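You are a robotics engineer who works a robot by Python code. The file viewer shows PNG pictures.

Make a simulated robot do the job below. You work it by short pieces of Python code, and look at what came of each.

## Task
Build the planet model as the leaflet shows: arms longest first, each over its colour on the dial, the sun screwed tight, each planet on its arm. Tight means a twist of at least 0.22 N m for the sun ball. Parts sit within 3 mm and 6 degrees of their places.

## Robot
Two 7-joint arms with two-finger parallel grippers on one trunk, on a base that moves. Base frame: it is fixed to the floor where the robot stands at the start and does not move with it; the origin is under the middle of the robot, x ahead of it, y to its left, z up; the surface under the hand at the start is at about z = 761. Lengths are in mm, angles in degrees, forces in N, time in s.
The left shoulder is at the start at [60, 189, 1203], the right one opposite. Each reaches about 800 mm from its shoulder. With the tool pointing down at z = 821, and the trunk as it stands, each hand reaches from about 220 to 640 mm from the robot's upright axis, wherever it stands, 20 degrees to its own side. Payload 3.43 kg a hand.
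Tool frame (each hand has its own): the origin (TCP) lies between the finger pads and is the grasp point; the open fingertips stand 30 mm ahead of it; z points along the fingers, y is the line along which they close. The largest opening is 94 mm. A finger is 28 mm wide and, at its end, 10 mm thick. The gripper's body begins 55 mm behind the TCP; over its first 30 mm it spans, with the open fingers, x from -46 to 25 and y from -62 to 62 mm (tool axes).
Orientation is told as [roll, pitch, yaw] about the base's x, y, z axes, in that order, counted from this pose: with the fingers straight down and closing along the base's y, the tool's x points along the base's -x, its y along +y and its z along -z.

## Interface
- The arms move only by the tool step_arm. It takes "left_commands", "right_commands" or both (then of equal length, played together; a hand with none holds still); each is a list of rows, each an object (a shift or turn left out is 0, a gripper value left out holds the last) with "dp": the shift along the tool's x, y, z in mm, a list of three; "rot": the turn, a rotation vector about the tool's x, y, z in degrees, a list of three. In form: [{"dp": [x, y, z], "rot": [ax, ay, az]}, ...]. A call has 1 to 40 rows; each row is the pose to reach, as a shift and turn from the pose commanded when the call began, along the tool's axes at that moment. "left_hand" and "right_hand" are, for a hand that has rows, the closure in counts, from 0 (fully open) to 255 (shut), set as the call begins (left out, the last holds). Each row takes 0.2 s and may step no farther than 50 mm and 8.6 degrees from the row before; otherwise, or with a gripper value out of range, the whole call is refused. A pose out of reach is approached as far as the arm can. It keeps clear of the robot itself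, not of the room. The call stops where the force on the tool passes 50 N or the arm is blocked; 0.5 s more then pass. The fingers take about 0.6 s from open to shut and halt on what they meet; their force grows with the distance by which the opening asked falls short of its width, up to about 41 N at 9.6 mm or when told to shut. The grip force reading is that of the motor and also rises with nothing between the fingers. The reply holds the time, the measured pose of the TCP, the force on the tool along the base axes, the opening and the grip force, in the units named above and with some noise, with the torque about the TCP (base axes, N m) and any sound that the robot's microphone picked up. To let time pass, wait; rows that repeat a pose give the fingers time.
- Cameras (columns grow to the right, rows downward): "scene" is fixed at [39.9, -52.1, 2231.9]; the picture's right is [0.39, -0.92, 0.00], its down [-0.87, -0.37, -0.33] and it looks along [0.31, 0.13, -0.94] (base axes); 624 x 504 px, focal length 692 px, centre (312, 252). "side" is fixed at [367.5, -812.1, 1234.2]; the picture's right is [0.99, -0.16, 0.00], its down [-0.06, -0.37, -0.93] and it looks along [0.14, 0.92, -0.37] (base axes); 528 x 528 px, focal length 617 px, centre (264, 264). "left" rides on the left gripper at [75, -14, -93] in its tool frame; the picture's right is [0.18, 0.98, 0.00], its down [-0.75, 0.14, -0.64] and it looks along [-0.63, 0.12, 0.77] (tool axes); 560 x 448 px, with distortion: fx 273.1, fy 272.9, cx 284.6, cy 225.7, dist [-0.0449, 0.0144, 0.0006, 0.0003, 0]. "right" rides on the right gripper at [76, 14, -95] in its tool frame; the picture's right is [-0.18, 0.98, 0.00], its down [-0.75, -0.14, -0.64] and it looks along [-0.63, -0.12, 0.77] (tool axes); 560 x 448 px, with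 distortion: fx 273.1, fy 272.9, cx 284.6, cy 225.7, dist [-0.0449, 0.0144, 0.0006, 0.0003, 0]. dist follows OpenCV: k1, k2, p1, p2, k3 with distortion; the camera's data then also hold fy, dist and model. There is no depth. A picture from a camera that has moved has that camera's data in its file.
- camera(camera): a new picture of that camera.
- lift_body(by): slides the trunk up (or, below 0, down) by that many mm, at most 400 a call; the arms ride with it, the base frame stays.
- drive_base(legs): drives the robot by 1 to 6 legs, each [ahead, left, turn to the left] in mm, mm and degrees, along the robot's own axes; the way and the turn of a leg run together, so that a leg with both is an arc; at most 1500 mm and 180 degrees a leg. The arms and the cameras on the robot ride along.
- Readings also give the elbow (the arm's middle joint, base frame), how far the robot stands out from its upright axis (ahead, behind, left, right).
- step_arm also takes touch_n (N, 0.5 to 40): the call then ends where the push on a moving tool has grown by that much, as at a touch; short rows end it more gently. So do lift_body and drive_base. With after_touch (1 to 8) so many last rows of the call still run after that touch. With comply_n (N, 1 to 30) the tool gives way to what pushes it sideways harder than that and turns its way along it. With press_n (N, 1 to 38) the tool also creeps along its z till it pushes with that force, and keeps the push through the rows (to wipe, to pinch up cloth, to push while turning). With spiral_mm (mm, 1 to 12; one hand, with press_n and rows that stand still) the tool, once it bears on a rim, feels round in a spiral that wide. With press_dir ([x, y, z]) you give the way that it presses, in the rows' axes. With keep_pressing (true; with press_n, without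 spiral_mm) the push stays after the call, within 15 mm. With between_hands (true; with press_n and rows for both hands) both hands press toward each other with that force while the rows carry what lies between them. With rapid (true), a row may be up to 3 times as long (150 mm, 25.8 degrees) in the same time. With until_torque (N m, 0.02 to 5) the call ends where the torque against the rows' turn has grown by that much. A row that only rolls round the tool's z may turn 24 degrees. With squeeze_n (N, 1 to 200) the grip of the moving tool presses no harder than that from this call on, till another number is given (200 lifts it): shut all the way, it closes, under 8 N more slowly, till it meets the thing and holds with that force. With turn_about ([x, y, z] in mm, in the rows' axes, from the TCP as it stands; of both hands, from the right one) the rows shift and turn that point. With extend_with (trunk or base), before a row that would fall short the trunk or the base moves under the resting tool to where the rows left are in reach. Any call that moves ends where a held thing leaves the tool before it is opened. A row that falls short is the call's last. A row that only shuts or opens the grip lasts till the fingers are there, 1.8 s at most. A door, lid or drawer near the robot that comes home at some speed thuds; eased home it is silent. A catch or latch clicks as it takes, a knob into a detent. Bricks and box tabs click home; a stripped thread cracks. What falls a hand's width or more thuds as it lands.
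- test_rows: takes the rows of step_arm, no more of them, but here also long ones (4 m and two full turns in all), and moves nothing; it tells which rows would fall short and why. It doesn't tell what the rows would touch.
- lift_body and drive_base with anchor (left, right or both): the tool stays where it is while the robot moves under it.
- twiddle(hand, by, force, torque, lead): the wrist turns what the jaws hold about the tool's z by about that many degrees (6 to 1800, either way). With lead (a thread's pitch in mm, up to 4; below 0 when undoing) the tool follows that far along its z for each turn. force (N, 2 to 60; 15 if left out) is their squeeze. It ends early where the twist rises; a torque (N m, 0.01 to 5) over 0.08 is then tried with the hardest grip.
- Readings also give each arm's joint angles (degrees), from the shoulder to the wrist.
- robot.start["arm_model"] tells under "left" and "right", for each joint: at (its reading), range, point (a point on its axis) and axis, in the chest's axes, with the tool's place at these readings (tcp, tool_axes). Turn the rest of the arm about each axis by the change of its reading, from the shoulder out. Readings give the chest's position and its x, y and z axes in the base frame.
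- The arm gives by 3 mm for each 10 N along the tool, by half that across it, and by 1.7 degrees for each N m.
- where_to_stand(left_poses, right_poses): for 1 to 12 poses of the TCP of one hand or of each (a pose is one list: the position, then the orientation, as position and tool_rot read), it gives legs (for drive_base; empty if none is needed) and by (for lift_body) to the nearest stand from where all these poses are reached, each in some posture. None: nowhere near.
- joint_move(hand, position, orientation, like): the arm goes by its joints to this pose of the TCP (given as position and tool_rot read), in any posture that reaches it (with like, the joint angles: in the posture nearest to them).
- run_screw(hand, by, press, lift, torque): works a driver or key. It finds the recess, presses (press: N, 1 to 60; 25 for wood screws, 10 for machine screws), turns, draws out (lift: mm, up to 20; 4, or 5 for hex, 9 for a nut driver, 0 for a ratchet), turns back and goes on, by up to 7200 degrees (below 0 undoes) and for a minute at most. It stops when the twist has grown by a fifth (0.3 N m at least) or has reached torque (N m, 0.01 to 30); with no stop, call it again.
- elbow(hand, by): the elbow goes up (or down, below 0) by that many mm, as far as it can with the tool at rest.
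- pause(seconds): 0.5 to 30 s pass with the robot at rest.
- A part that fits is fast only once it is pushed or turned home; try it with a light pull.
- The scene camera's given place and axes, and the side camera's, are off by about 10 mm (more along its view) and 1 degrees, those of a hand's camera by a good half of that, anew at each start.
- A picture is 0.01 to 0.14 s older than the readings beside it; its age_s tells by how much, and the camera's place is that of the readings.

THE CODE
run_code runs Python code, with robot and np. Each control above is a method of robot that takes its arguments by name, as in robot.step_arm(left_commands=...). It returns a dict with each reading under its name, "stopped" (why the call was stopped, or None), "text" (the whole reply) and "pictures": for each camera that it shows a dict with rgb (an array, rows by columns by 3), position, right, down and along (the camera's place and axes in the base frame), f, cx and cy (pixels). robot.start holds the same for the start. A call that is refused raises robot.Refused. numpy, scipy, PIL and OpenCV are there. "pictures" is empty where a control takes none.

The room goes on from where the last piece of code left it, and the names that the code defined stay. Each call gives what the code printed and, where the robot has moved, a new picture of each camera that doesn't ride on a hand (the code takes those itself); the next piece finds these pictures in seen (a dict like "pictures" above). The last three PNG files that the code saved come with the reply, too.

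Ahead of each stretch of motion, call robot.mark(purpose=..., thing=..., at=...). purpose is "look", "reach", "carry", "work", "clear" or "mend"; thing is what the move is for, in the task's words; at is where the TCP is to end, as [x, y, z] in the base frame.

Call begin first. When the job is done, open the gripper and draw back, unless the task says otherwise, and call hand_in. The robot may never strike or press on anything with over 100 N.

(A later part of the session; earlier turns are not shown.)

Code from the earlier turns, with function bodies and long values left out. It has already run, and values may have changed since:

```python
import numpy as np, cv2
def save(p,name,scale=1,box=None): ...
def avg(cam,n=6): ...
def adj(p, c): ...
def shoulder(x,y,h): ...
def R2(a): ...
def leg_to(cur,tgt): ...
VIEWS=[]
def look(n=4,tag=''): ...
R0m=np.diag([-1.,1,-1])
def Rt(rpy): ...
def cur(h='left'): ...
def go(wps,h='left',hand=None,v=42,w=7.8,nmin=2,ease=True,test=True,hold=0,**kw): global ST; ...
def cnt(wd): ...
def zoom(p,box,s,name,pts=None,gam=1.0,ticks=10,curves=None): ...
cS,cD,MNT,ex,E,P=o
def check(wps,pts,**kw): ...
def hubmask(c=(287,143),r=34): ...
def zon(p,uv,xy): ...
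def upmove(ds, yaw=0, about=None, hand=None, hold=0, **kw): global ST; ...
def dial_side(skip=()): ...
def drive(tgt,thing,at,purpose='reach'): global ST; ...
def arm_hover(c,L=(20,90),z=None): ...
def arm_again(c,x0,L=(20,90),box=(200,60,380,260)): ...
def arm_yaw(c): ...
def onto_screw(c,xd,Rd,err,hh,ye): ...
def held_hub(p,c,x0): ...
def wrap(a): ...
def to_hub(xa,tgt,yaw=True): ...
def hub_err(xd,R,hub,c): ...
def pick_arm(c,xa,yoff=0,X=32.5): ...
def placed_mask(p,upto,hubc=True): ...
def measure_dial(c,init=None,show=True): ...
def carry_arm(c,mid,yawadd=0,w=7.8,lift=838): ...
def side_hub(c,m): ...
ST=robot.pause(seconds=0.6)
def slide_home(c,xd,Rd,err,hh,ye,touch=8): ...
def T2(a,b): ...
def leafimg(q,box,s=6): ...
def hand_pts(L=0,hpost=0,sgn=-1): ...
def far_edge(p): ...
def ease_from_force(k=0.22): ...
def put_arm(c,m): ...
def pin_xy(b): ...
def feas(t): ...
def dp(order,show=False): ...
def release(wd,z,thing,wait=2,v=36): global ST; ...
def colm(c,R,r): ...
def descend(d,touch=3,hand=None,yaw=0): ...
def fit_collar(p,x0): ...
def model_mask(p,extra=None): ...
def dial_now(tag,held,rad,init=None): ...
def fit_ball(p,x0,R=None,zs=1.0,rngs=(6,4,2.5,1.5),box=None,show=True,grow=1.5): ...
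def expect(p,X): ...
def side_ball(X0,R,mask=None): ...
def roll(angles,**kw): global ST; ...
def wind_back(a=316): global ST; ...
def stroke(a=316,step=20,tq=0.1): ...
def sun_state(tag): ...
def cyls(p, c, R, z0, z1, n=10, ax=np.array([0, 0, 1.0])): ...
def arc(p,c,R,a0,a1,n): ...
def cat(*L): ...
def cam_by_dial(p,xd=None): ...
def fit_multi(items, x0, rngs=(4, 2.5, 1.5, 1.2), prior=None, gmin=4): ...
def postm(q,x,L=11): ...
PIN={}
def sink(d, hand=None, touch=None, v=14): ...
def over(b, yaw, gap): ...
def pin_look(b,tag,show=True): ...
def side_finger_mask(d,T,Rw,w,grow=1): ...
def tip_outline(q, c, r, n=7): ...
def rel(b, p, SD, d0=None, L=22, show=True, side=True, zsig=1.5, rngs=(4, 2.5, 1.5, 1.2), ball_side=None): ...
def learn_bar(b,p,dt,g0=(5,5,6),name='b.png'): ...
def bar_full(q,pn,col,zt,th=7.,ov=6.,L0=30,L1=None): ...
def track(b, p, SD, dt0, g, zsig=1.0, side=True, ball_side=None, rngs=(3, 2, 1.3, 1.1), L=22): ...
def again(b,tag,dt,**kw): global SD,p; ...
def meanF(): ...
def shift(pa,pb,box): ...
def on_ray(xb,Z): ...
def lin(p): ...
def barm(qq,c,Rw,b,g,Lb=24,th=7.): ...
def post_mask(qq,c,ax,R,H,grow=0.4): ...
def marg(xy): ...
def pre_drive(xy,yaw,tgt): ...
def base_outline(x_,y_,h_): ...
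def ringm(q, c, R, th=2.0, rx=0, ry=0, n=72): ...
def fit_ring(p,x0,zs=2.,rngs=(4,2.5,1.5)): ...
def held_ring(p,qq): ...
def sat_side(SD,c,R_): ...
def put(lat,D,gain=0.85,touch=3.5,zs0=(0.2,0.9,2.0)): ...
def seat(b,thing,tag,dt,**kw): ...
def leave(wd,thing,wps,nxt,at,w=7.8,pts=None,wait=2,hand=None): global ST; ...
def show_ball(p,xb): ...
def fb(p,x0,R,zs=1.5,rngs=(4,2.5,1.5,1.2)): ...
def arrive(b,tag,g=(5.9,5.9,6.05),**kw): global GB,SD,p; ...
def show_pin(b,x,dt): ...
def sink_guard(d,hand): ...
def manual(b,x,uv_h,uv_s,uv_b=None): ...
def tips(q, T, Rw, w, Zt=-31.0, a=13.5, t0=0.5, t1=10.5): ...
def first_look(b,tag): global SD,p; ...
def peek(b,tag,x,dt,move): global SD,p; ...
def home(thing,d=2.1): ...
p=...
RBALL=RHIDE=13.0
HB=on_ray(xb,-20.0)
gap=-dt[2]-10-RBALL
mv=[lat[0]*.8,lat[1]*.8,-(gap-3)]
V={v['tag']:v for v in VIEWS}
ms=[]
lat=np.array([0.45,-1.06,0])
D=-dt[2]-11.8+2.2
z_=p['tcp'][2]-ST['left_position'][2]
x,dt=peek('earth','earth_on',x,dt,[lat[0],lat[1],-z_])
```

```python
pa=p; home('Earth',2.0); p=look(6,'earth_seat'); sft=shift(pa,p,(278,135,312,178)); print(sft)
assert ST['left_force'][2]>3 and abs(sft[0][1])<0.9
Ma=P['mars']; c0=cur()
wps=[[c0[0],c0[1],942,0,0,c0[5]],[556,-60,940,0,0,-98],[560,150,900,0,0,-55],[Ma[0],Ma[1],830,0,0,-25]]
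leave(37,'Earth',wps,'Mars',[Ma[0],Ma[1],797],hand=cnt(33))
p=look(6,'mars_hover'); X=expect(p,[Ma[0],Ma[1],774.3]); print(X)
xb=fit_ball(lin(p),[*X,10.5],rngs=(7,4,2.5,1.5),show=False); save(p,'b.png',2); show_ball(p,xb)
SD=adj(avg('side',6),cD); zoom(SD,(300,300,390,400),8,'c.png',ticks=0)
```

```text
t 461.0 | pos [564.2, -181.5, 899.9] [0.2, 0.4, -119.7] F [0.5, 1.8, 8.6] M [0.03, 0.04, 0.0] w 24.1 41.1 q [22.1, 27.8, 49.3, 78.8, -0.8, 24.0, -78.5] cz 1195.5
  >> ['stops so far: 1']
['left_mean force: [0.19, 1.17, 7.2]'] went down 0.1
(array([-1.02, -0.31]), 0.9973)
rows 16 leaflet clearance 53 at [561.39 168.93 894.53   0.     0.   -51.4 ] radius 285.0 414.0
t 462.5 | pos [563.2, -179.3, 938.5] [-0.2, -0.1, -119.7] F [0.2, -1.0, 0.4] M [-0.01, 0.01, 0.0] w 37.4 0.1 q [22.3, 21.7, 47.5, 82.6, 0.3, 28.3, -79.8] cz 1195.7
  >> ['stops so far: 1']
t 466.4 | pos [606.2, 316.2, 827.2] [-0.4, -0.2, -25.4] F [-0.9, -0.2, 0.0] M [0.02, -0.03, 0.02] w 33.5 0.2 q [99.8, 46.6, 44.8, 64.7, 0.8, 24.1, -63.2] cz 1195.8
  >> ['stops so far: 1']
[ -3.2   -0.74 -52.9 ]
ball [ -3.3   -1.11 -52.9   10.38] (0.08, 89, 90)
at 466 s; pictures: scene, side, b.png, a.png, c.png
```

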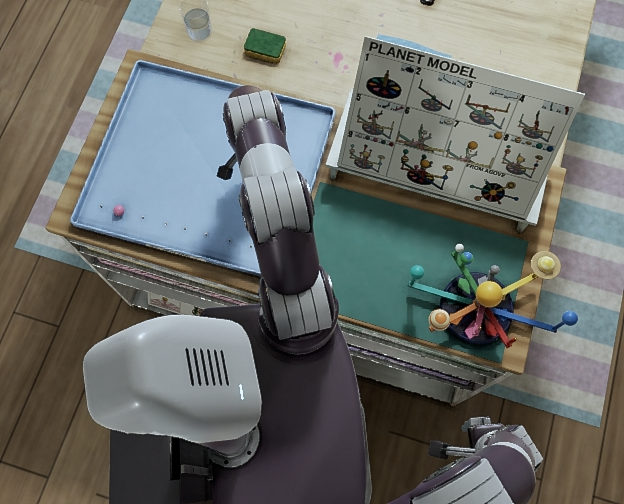

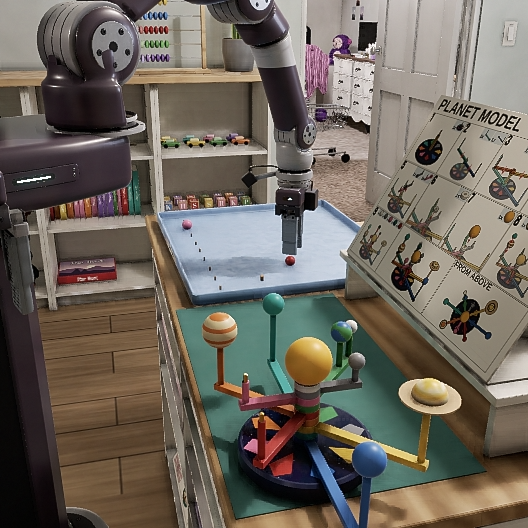

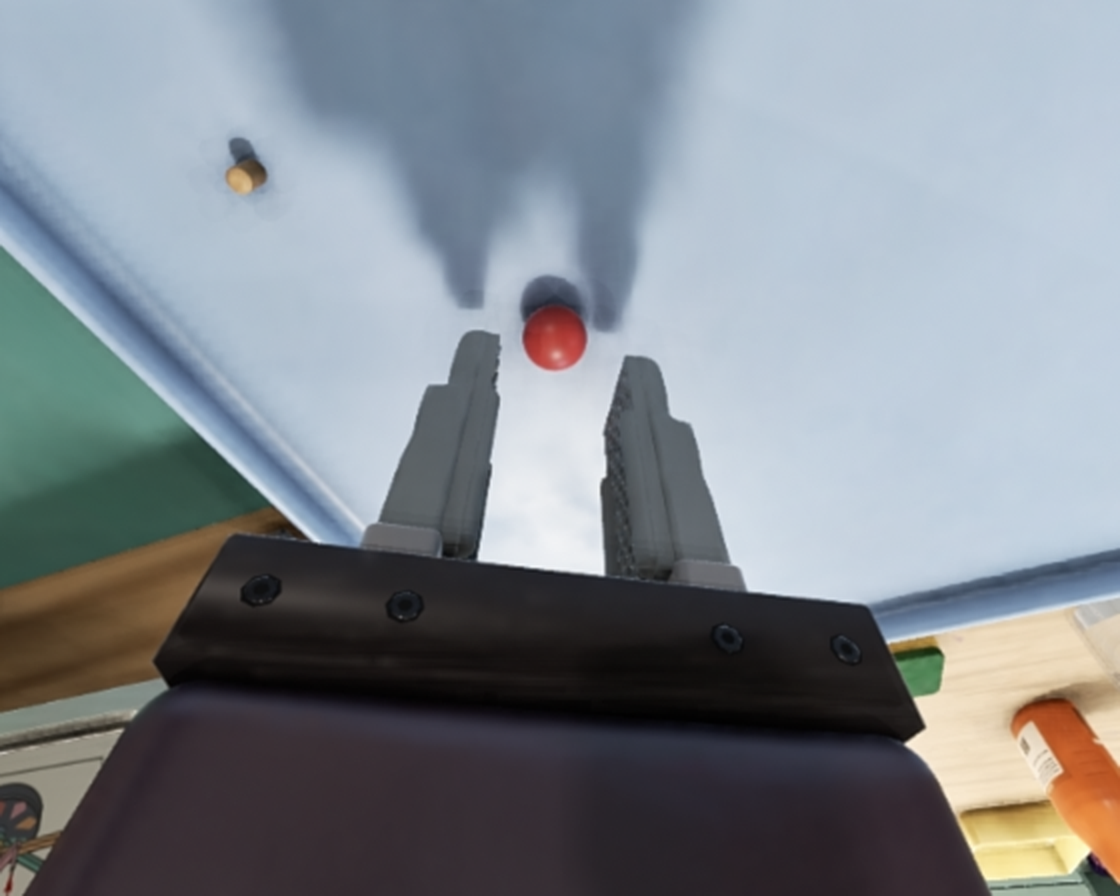

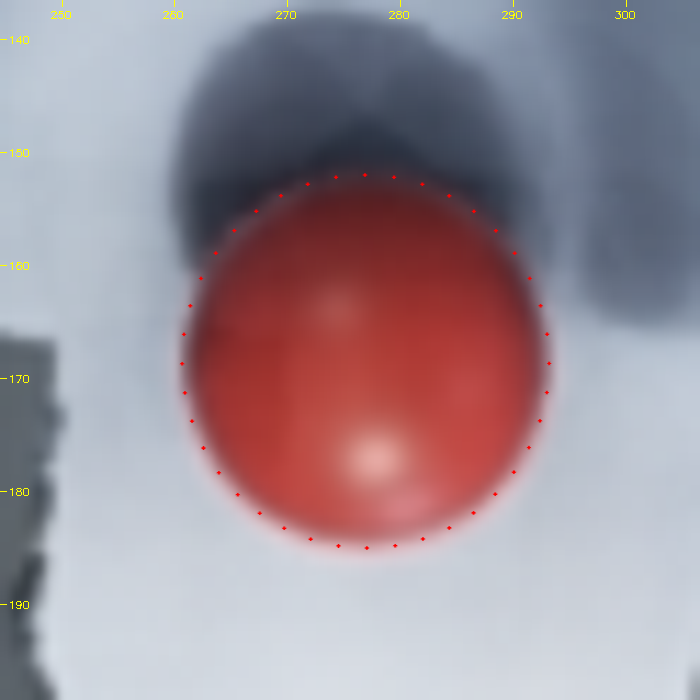

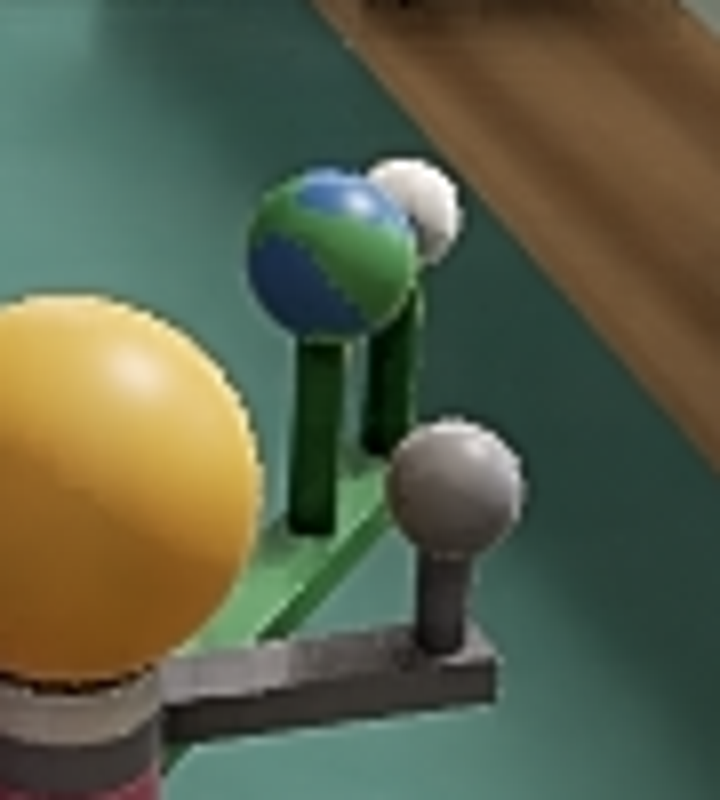

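```python
sink_guard([xb[0]*.65,xb[1]*.7,-30.3],cnt(29))
p=look(6,'mars_low'); xb=fb(p,[0,0,xb[2]+30.3],10.5,zs=1.0)
if abs(xb[1])<0.35 and xb[2]>-25:
    upmove([[0,0,0]],hand=255)
    p=look(6,'mars_held'); xb=fb(p,[xb[0],0,xb[2]],10.5,zs=1.0,rngs=(2.5,1.5,1.2))
```

```text
t 468.3 | pos [603.9, 314.1, 797.7] [-0.4, -0.2, -25.4] F [-0.4, -0.3, 0.3] M [-0.02, -0.02, -0.05] w 29.5 0.2 q [99.9, 51.8, 44.7, 61.6, 0.8, 22.2, -63.4] cz 1195.8
  >> ['stops so far: 1']
ball [  0.     1.34 -24.56  10.5 ] (0.09, 82, 90)
at 468 s; pictures: scene, side, a.png
```

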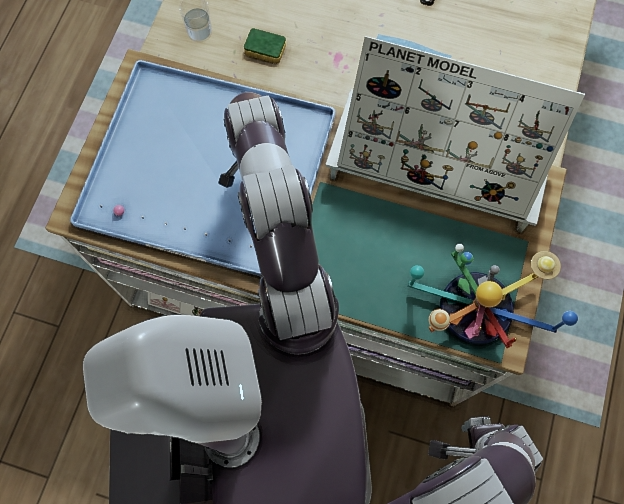

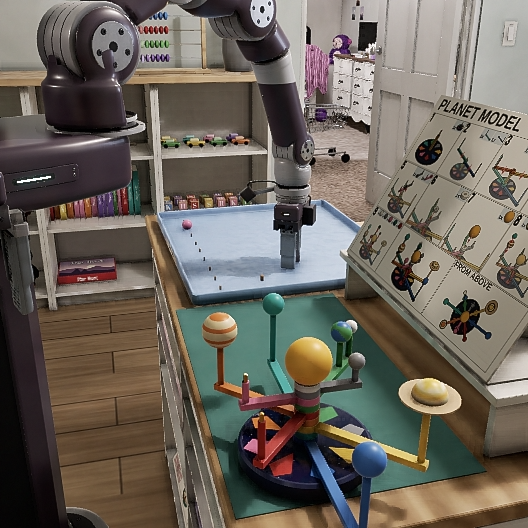

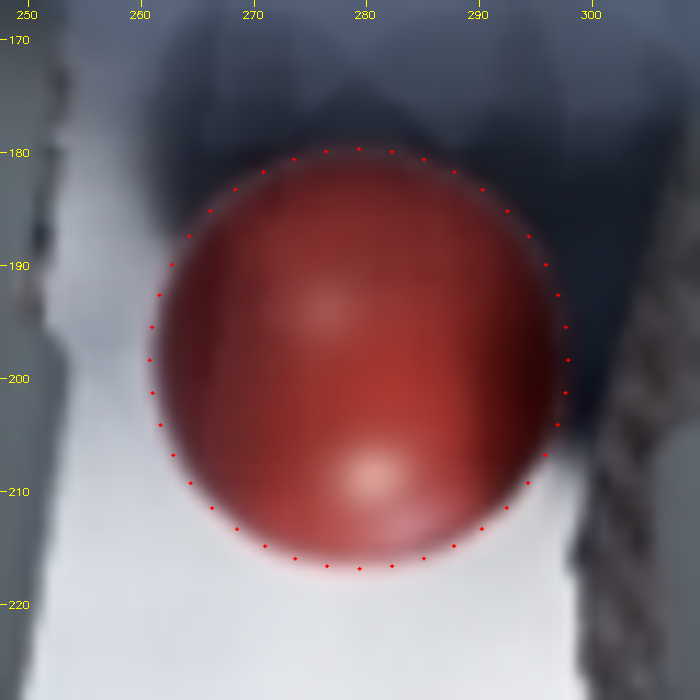

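```python
upmove([[0,0.95,-0.5]]*2,hand=cnt(26))
p=look(6,'mars_low2'); xb=fb(p,[xb[0],0.2,xb[2]+0.5],10.5,zs=1.0,rngs=(2.5,1.5,1.2))
if abs(xb[1]-0.1)<0.4:
    upmove([[0,0,0]],hand=255)
    p=look(6,'mars_held'); xb=fb(p,[xb[0],0,xb[2]],10.5,zs=1.0,rngs=(2.5,1.5,1.2))
```

```text
t 468.8 | pos [603.2, 315.8, 797.6] [-0.5, -0.2, -25.4] F [-0.2, -1.0, 1.0] M [-0.02, 0.0, 0.0] w 26.2 0.1 q [100.0, 52.0, 44.4, 61.4, 0.7, 22.5, -63.4] cz 1195.8
  >> ['stops so far: 1']
ball [ -0.06   0.01 -24.41  10.5 ] (0.1, 86, 90)
t 469.4 | pos [603.1, 315.8, 797.5] [-0.5, -0.1, -25.4] F [-1.0, -0.6, 0.3] M [0.01, 0.02, 0.0] w 19.2 41.3 q [100.0, 52.0, 44.4, 61.4, 0.7, 22.5, -63.4] cz 1195.8
  >> ['stops so far: 1']
ball [ -0.3    0.17 -23.64  10.5 ] (0.11, 46, 90)
at 469 s; pictures: scene, side, a.png
```

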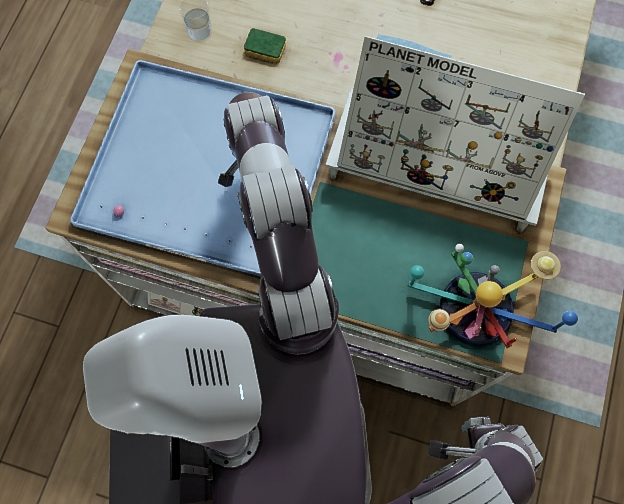

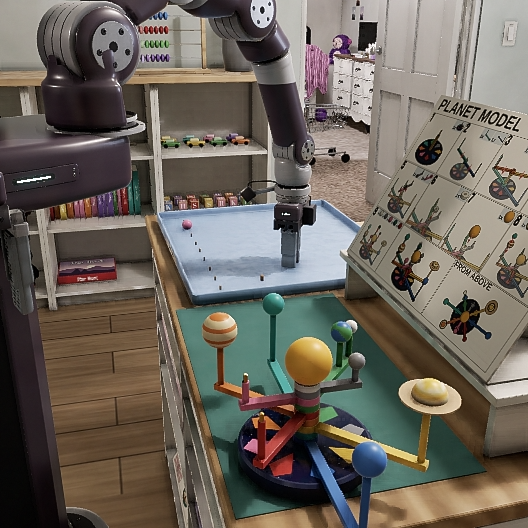

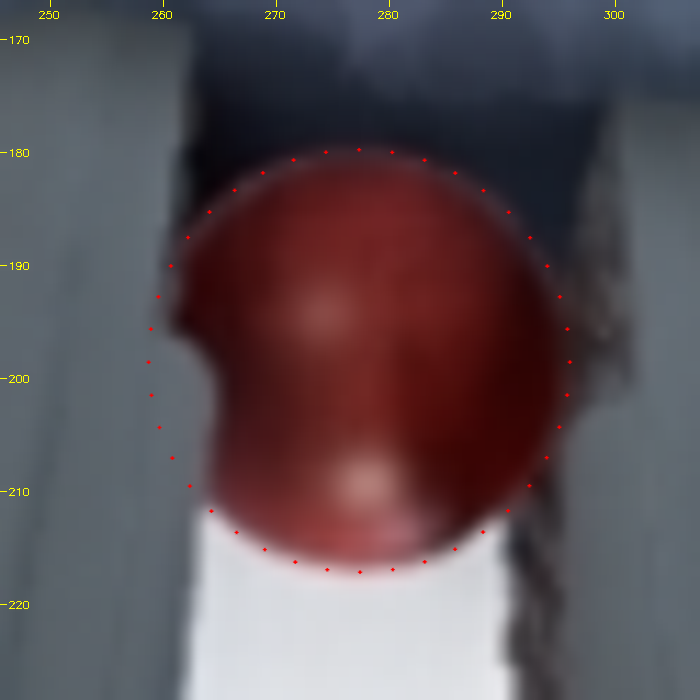

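```python
RBALL=RHIDE=10.5; HB=on_ray(xb,-23.3); print(HB)
PIN['mars'][2:4]=[870.8,880.8]
c0=cur(); e_=over('mars',-98,15)
robot.mark(purpose='carry',thing='Mars',at=[e_[0],e_[1],float(e_[2]-27)])
wps=[[c0[0]-1,c0[1]-2,832,0,0,-26],[560,150,918,0,0,-50],[505,-60,960,0,0,-78],[458,-250,960,0,0,-94],e_]
assert check(wps,hand_pts())>25
go(wps)
x,dt=first_look('mars','mars_over')
```

```text
[ -0.53   0.13 -23.3 ]
rows 20 leaflet clearance 56 at [566.54 175.55 910.47   0.     0.   -46.41] radius 258.0 426.0
t 474.3 | pos [446.4, -325.5, 925.4] [0.1, 0.0, -97.8] F [-0.4, 0.4, -0.6] M [-0.02, 0.02, 0.03] w 19.2 40.8 q [-3.7, 32.8, 40.8, 73.1, -0.3, 33.3, -31.3] cz 1193.6
  >> ['stops so far: 1']
ball [ -0.42   0.1  -23.3   10.48] (0.09, 45, 90)
held before [ -0.53   0.13 -23.3 ]
by reading [ -1.5  -2.5 -34.1] predicted: hand [274.9 166.8] side shoulder [260.5 421.2] side ball [263.4 392.4]
at 474 s; pictures: scene, side, b.png, c.png, a.png
```

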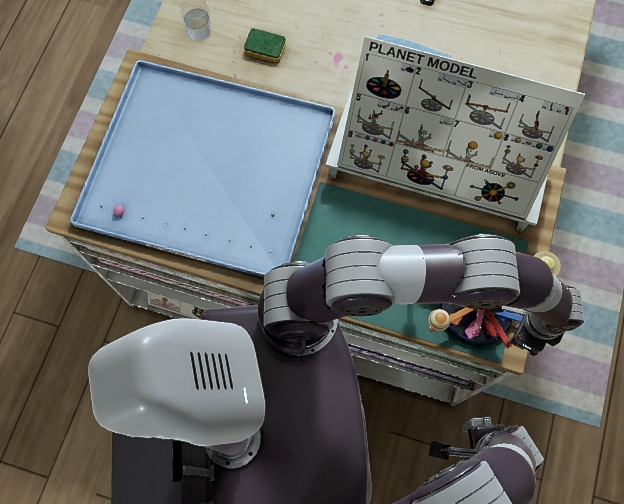

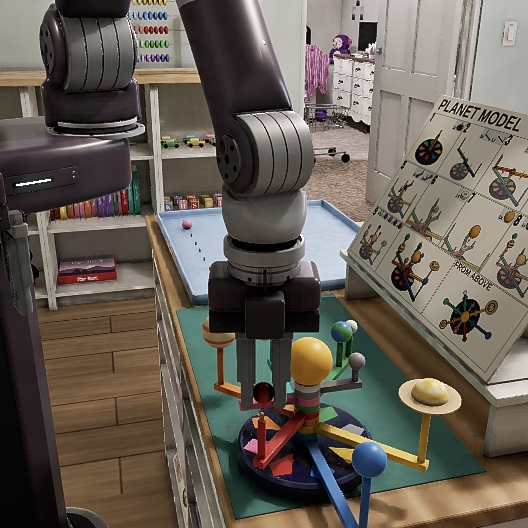

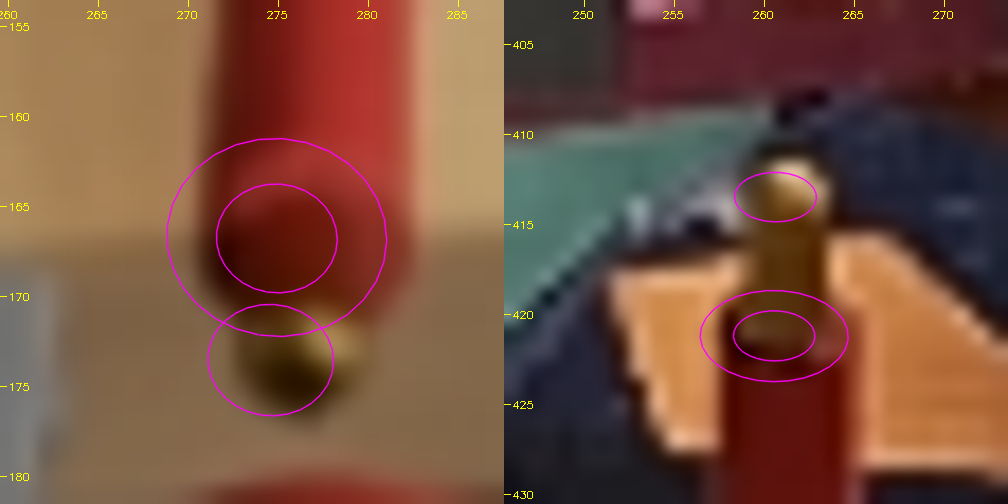

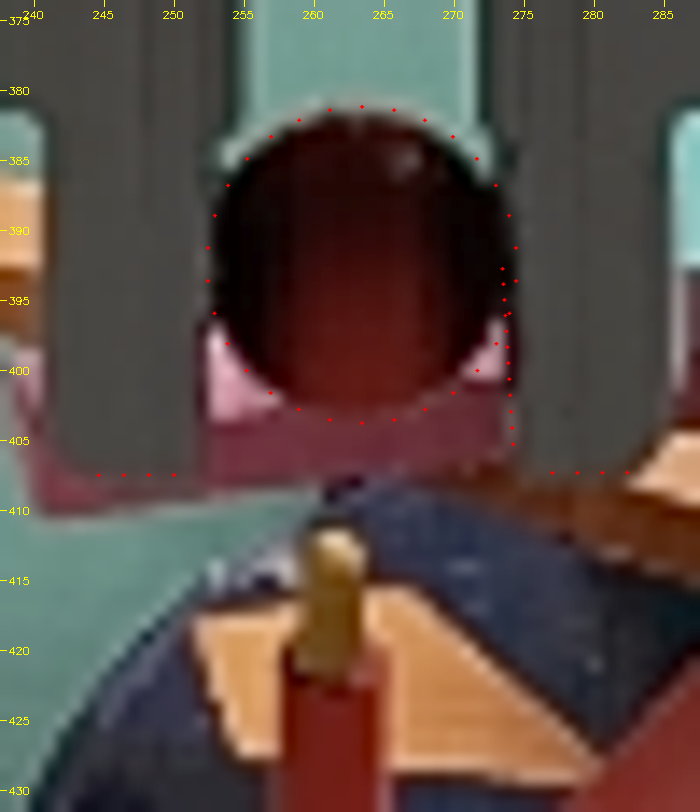

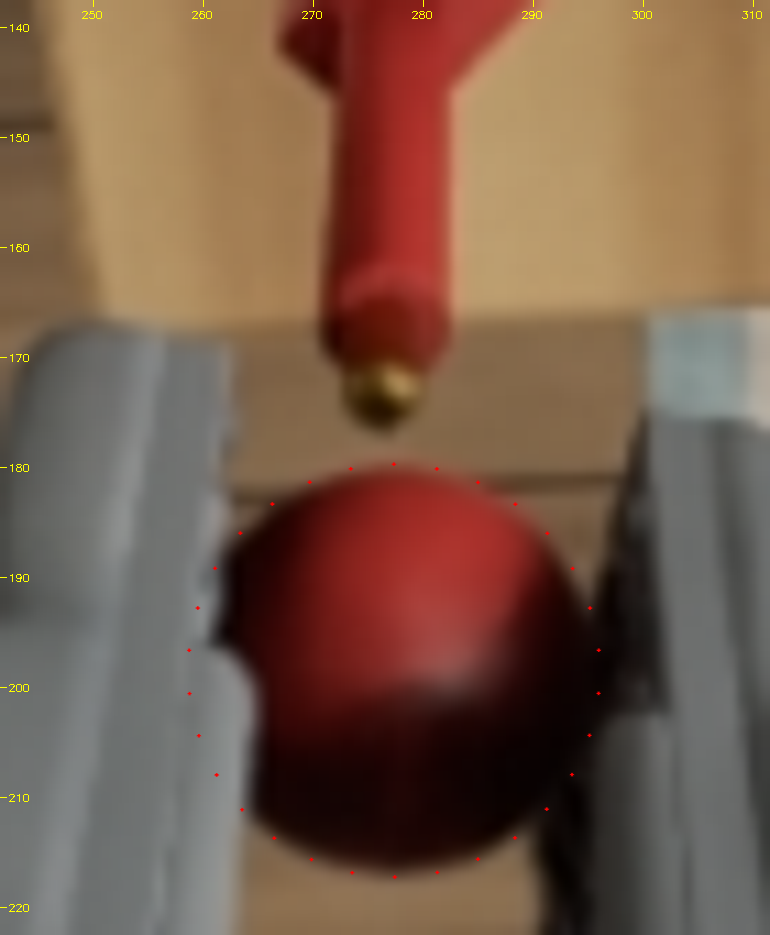

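```python
HB=np.array([-0.45,0.1,-23.3])
x,lat,dt=manual('mars',x,[276.6,167.0],[261.3,420.9],[263.2,392.3])
PIN['mars'][:3]=x[:3]; PIN['mars'][3]=x[2]+10
GB=learn_bar('mars',p,dt,g0=(6,6,6),name=None)
gap=-dt[2]-10-RBALL; print(gap); assert 11<gap<17 and np.hypot(*lat[:2])<3
mv=[lat[0]*.75,lat[1]*.75,-(gap-3)]; sink(mv,v=8)
x,dt=peek('mars','mars_near',x,dt,mv)
x2,lat2,dt2=track('mars',p,SD,dt,GB,rngs=(2.5,1.5,1.2,1.1))
```

```text
pin [ 445.87 -323.95  871.02] offset base [ -1.02   1.85 -34.01] tool [-1.7  -1.26] res [-0.01 -0.    0.03 -0.   -0.06  0.   -0.  ]
bar [5.68 5.76 6.62] (0.05, 30, 30)
13.509365646499127
t 475.2 | pos [445.9, -322.0, 911.9] [0.1, 0.0, -97.8] F [0.6, -0.4, 0.1] M [-0.01, 0.04, 0.02] w 19.2 40.7 q [-3.6, 34.2, 41.3, 72.5, -0.3, 31.9, -31.3] cz 1193.6
  >> ['stops so far: 1']
offset if as meant [ -0.42  -0.37 -23.5 ] predicted: hand [277.4 177. ] side shoulder [261.3 420.9] side ball [261.9 400.8]
pin [ 445.74 -324.09  870.73] Rside 10.06 (0.16, 112, 127) | offset base [ -1.17   0.07 -22.45] tool [ 0.09 -1.17] gap to tip 2.0
at 475 s; pictures: scene, side, b.png, c.png, a.png
```

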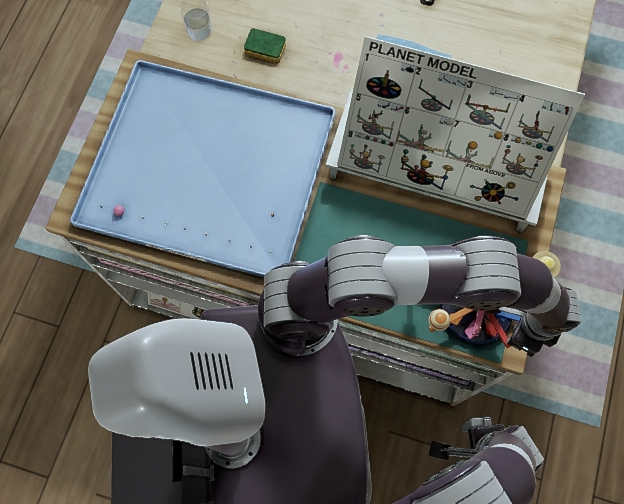

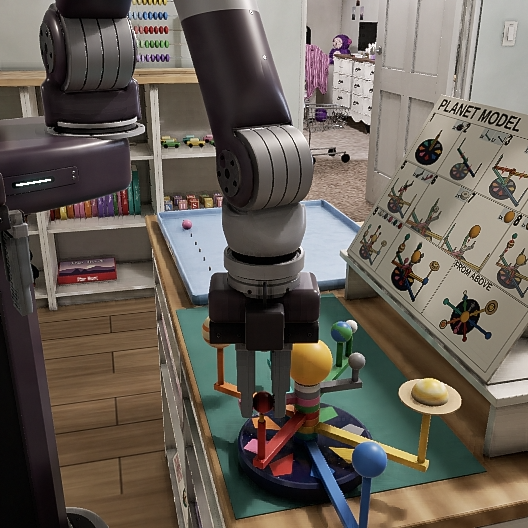

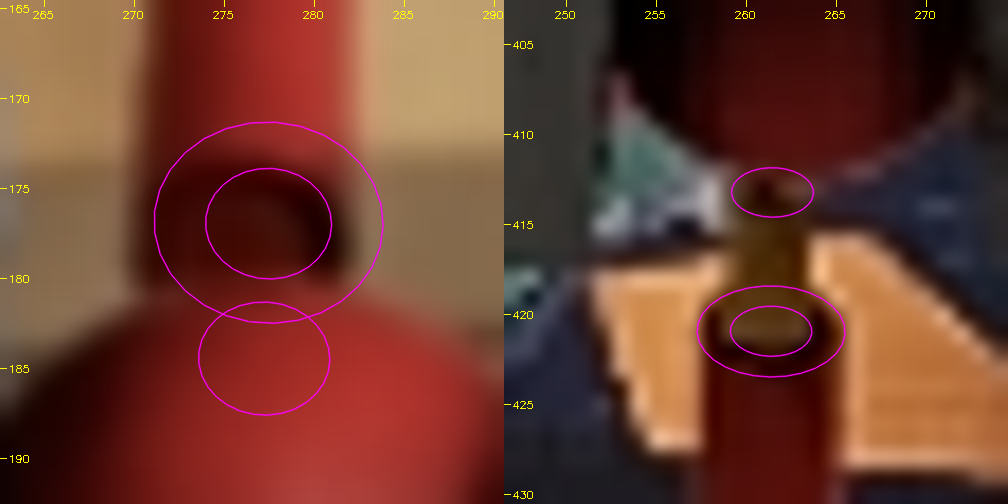

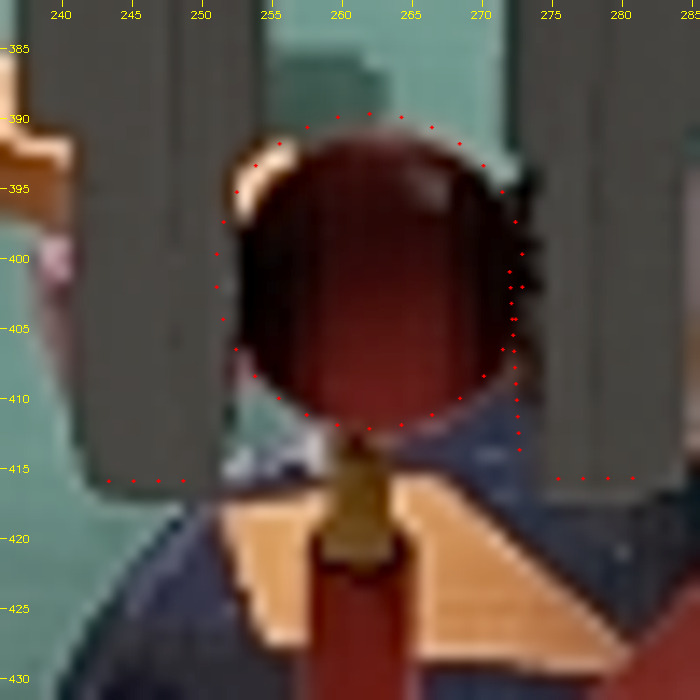

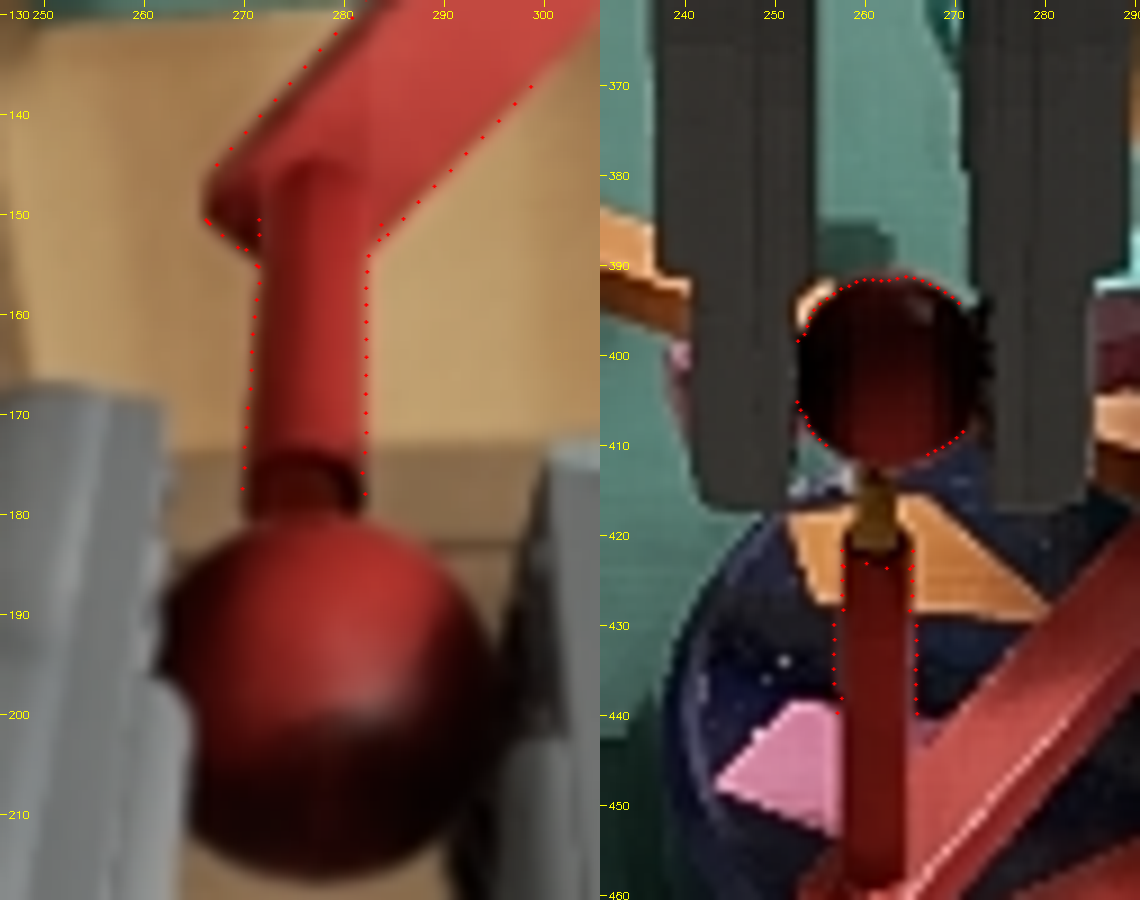

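```python
x,lat,dt=x2,lat2,dt2
D=-dt[2]-9.5+2.2; put(lat,D,gain=0.8,touch=4.5); z_=p['tcp'][2]-ST['left_position'][2]; print('went down',z_,'of',D)
x,lat,dt=again('mars','mars_on',dt,rngs=(2.5,1.5,1.2,1.1))
```

```text
t 478.3 | pos [445.5, -322.8, 899.7] [0.1, 0.0, -97.8] F [0.2, -0.4, -0.2] M [-0.01, 0.03, 0.0] w 19.2 40.5 q [-3.7, 35.8, 41.7, 71.8, -0.2, 30.5, -31.3] cz 1193.6
  >> ['stops so far: 1', "stopped in row 11 (left hand): the force on the tool changed by as much as was asked; the commanded pose now lies on the row's line, as far along as the tool got"]
went down 12.199999999999932 of 15.151039087133782
pin [ 445.73 -324.    870.94] Rside 10.14 (0.1, 98, 107) | offset base [ 0.03 -0.61 -9.73] tool [0.6  0.11] gap to tip -10.8
at 478 s; pictures: scene, side, a.png
```

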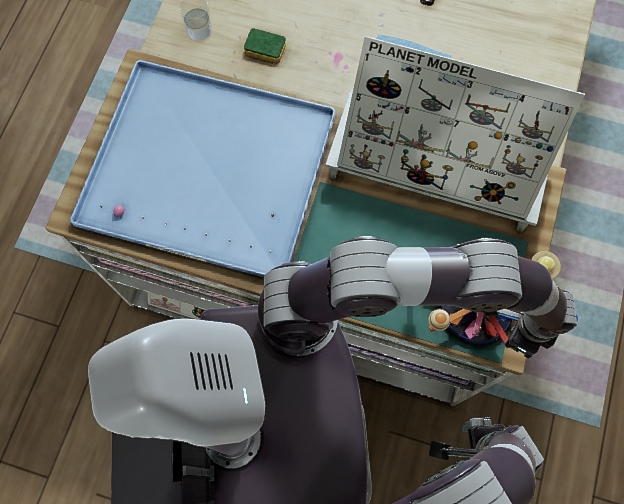

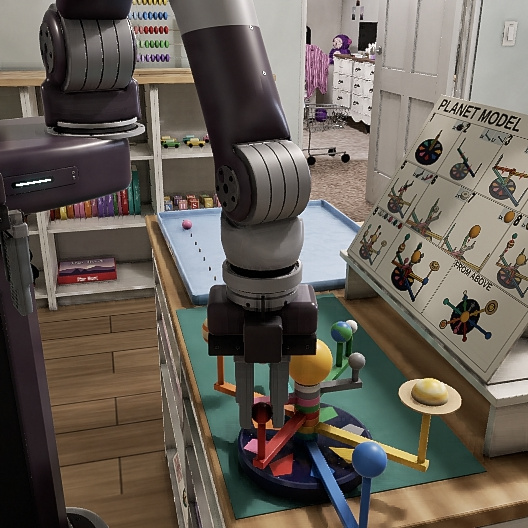

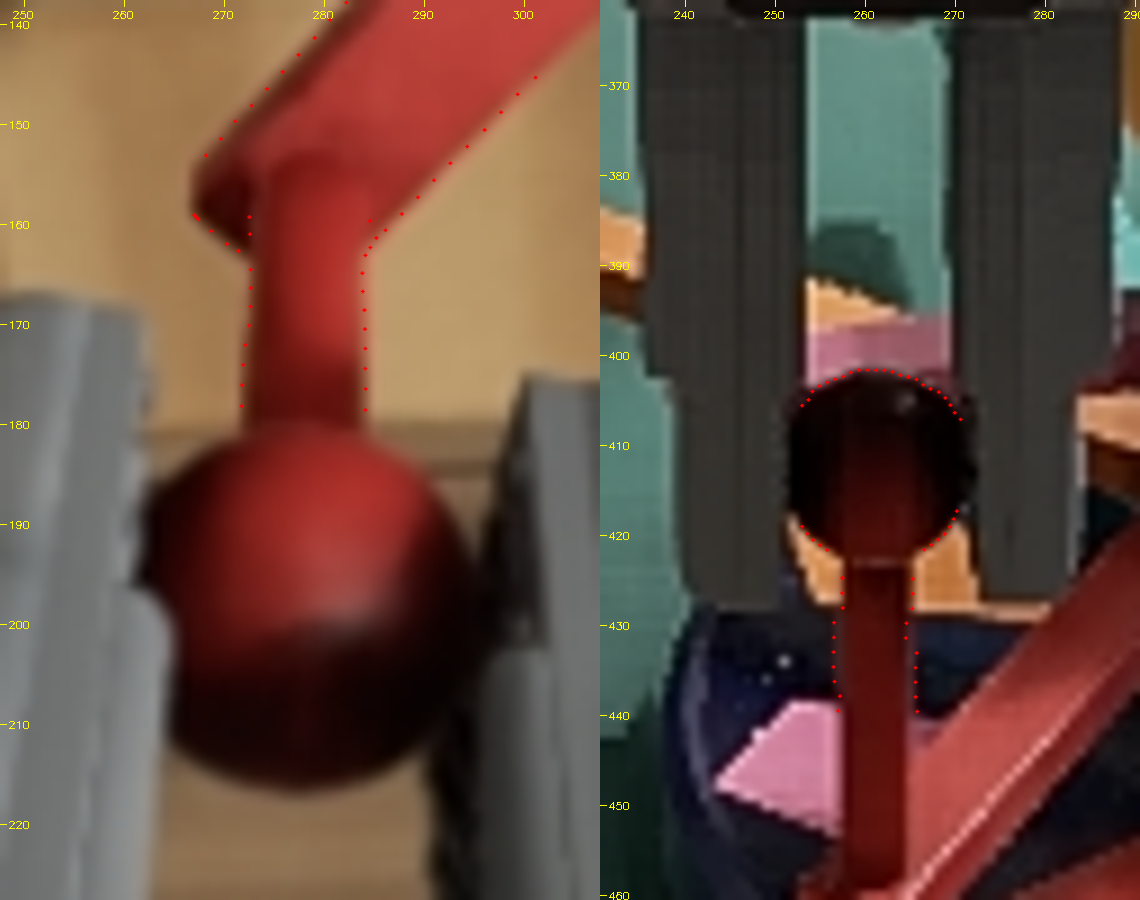

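```python
pa=p; home('Mars',2.0); p=look(6,'mars_seat'); print(shift(pa,p,(262,140,305,172)))
Ve=P['venus']
def toy_clear(path):
    out=[]
    for x_,y_,h_ in path:
        ds_=[]
        for t in([-43,-310],[24,-275]):
            v=abs(R2(-h_)@(np.array(t)-[x_,y_]))-165; ds_.append(np.hypot(*np.maximum(v,0))-65)
        out.append(min(ds_))
    return np.round(out)[::4]
for tgt in[(45,85,-56),(50,80,-55),(40,75,-56),(55,85,-54)]:
    leg,cl,path=leg_to(ST['robot x, y, heading'],tgt); s_=shoulder(*tgt)
    print(tgt,round(cl),toy_clear(path),[(round(np.hypot(*(xy-s_))),round(float(np.degrees(np.arctan2(*(xy-s_)[::-1]))-tgt[2]),1)) for xy in(Ve[:2],PIN['venus'][:2])])
```

```text
t 479.1 | pos [445.4, -322.6, 899.7] [0.1, -0.1, -97.8] F [0.0, -1.9, 5.1] M [-0.07, 0.03, 0.01] w 19.2 41.4 q [-3.7, 35.7, 41.8, 71.9, -0.2, 30.3, -31.3] cz 1193.7
  >> ['stops so far: 1']
['left_mean force: [-0.24, -1.82, 4.42]'] went down 0.0
(array([ 0.08, -0.14]), 0.9985)
(45, 85, -56) 35 [24. 33. 41. 50. 59. 68.] [(462, 123.9), (444, -6.2)]
(50, 80, -55) 35 [24. 31. 38. 46. 53. 61.] [(462, 123.5), (441, -7.6)]
(40, 75, -56) 35 [24. 31. 38. 45. 52. 59.] [(473, 123.8), (437, -5.0)]
(55, 85, -54) 35 [24. 31. 39. 48. 56. 65.] [(453, 122.5), (446, -9.5)]
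at 479 s; pictures: scene, side
```

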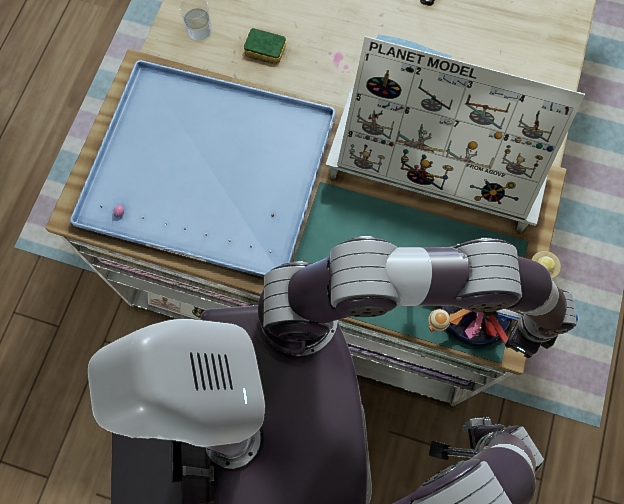

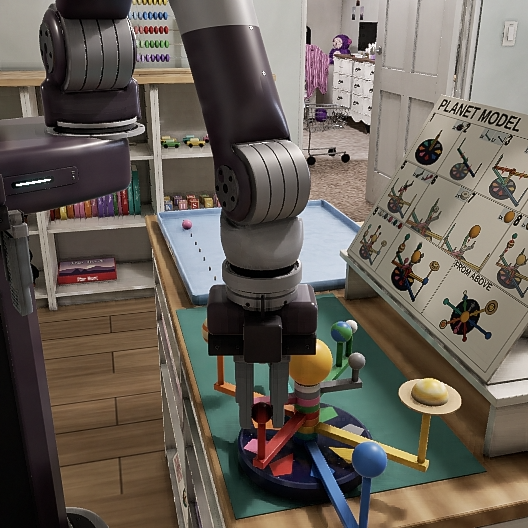

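```python
tgt=(40,85,-56); xy,yw=pre_drive(Ve[:2],30,np.array(tgt,float)); print(xy,yw)
c0=cur(); wps=[[c0[0],c0[1],952,0,0,c0[5]],[470,-220,964,0,0,-88],[525,-20,955,0,0,-55],[545,220,915,0,0,-15],[xy[0],xy[1],850,0,0,yw]]
leave(36,'Mars',wps,'Venus',[Ve[0],Ve[1],797])
drive(tgt,'Venus',[Ve[0],Ve[1],797])
p=look(6,'ven_hover'); X=expect(p,Ve); print(X)
xb=fit_ball(lin(p),[*X,12],rngs=(9,6,4,2.5,1.5),show=False); save(p,'b.png',2); show_ball(p,xb)
```

```text
[np.float64(501.1968566890014), np.float64(470.4503442193276)] 23.1
rows 23 leaflet clearance 86 at [544.6  191.77 920.79   0.     0.   -19.54] radius 262.0 464.0
t 480.7 | pos [445.7, -322.7, 950.7] [-0.2, 0.3, -97.9] F [-0.3, -0.3, -0.2] M [-0.01, 0.0, -0.01] w 36.4 0.0 q [-3.7, 29.3, 39.8, 75.3, -0.1, 35.9, -31.4] cz 1193.6
  >> ['stops so far: 1']
t 486.0 | pos [499.4, 469.6, 849.8] [-0.2, -0.3, 23.2] F [0.1, 0.3, 0.3] M [0.0, -0.01, -0.02] w 36.4 0.0 q [123.7, 51.4, 36.0, 60.0, 0.5, 32.4, -38.2] cz 1193.4
  >> ['stops so far: 1']
leg [-63.5  -7.5   6.9] clearance 35.4
t 487.4 | pos [405.3, 567.5, 848.9] [-0.3, -0.4, 30.2] F [-0.3, 0.0, 0.7] M [0.0, -0.01, -0.01] w 36.4 0.1 q [123.6, 51.4, 36.0, 59.9, 0.5, 32.4, -38.2] cz 1192.6
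  >> ['stops so far: 1']
[43.1, 81.5, -55.7] shoulder [231.16 138.36]
[  1.7    0.77 -72.92]
ball [  2.56  -0.4  -72.92  11.85] (0.14, 88, 90)
at 487 s; pictures: scene, side, b.png, a.png
```

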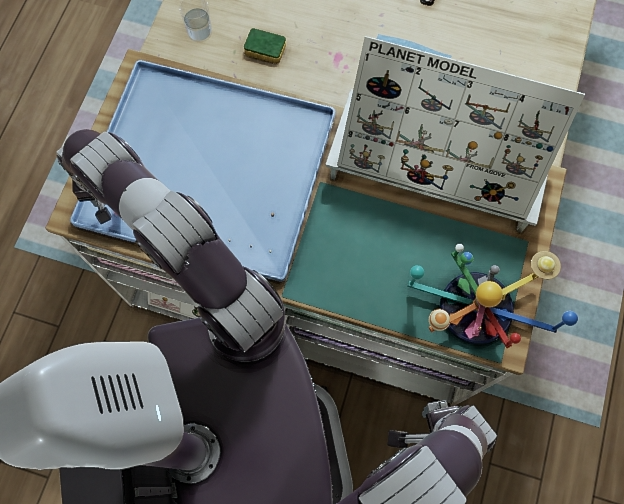

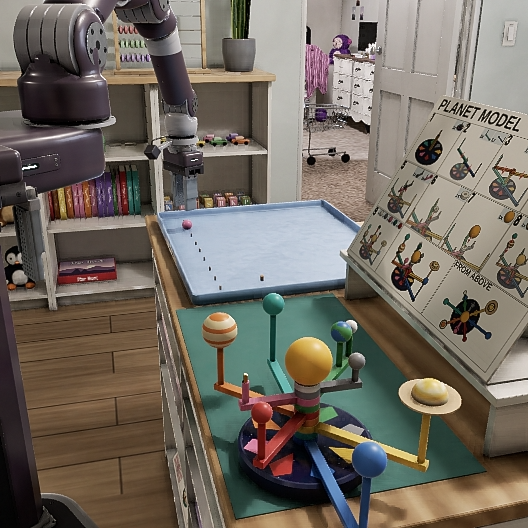

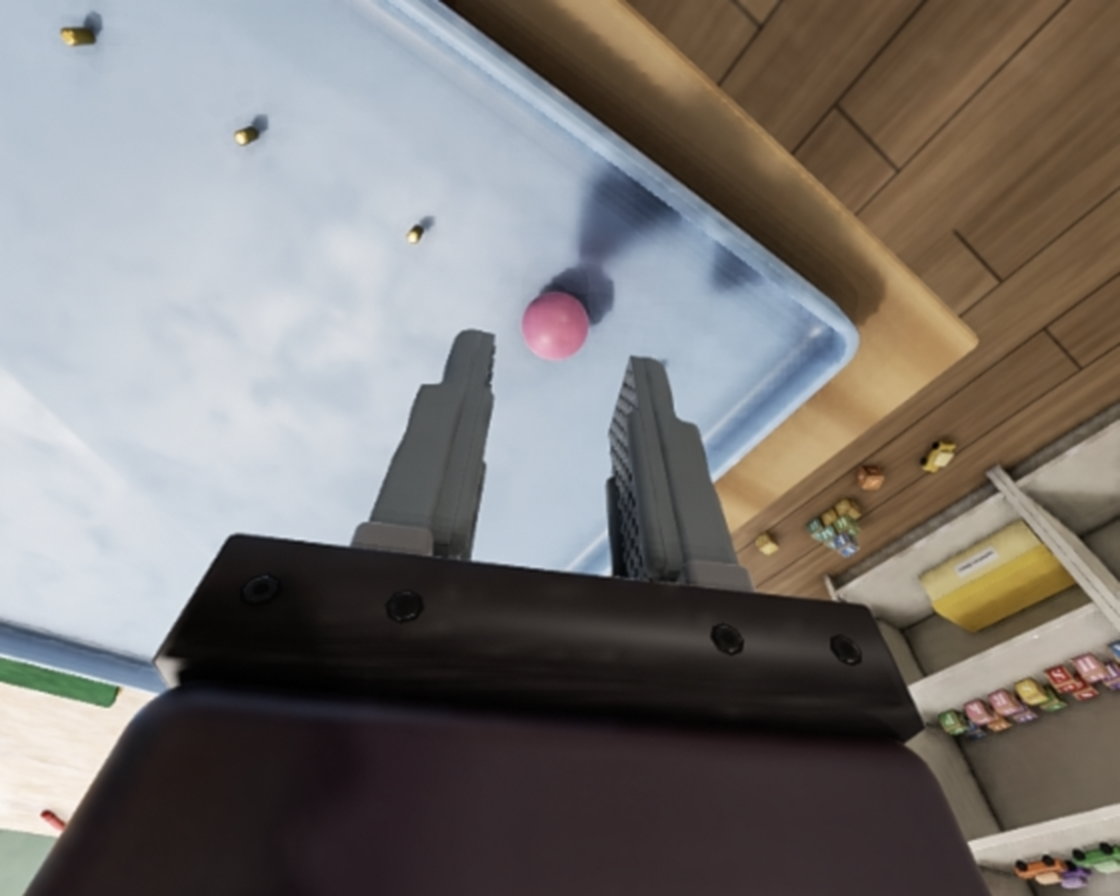

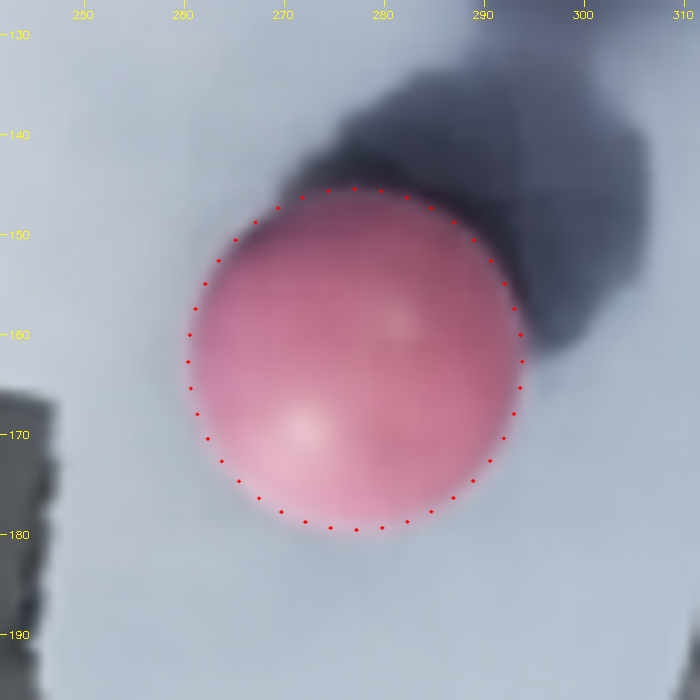

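```python
sink([xb[0]*.7,xb[1]*.6,-49.5],hand=cnt(33))
p=look(6,'ven_low'); xb=fb(p,[0.5,0,xb[2]+49.5],12.0,zs=1.5)
if abs(xb[1])<0.5 and xb[2]>-24.5:
    upmove([[0,0,0]],hand=255)
    p=look(6,'ven_held'); xb=fb(p,[xb[0],0,xb[2]],12.0,zs=1.0,rngs=(2.5,1.5,1.2))
```

```text
t 488.9 | pos [407.3, 567.1, 801.1] [-0.2, -0.3, 30.2] F [0.2, 0.0, -0.4] M [0.03, 0.02, 0.01] w 33.1 0.1 q [123.4, 60.6, 34.7, 54.1, 0.5, 30.4, -38.0] cz 1193.4
  >> ['stops so far: 1']
ball [  1.47   2.17 -26.07  12.  ] (0.15, 80, 90)
at 489 s; pictures: scene, side, a.png
```

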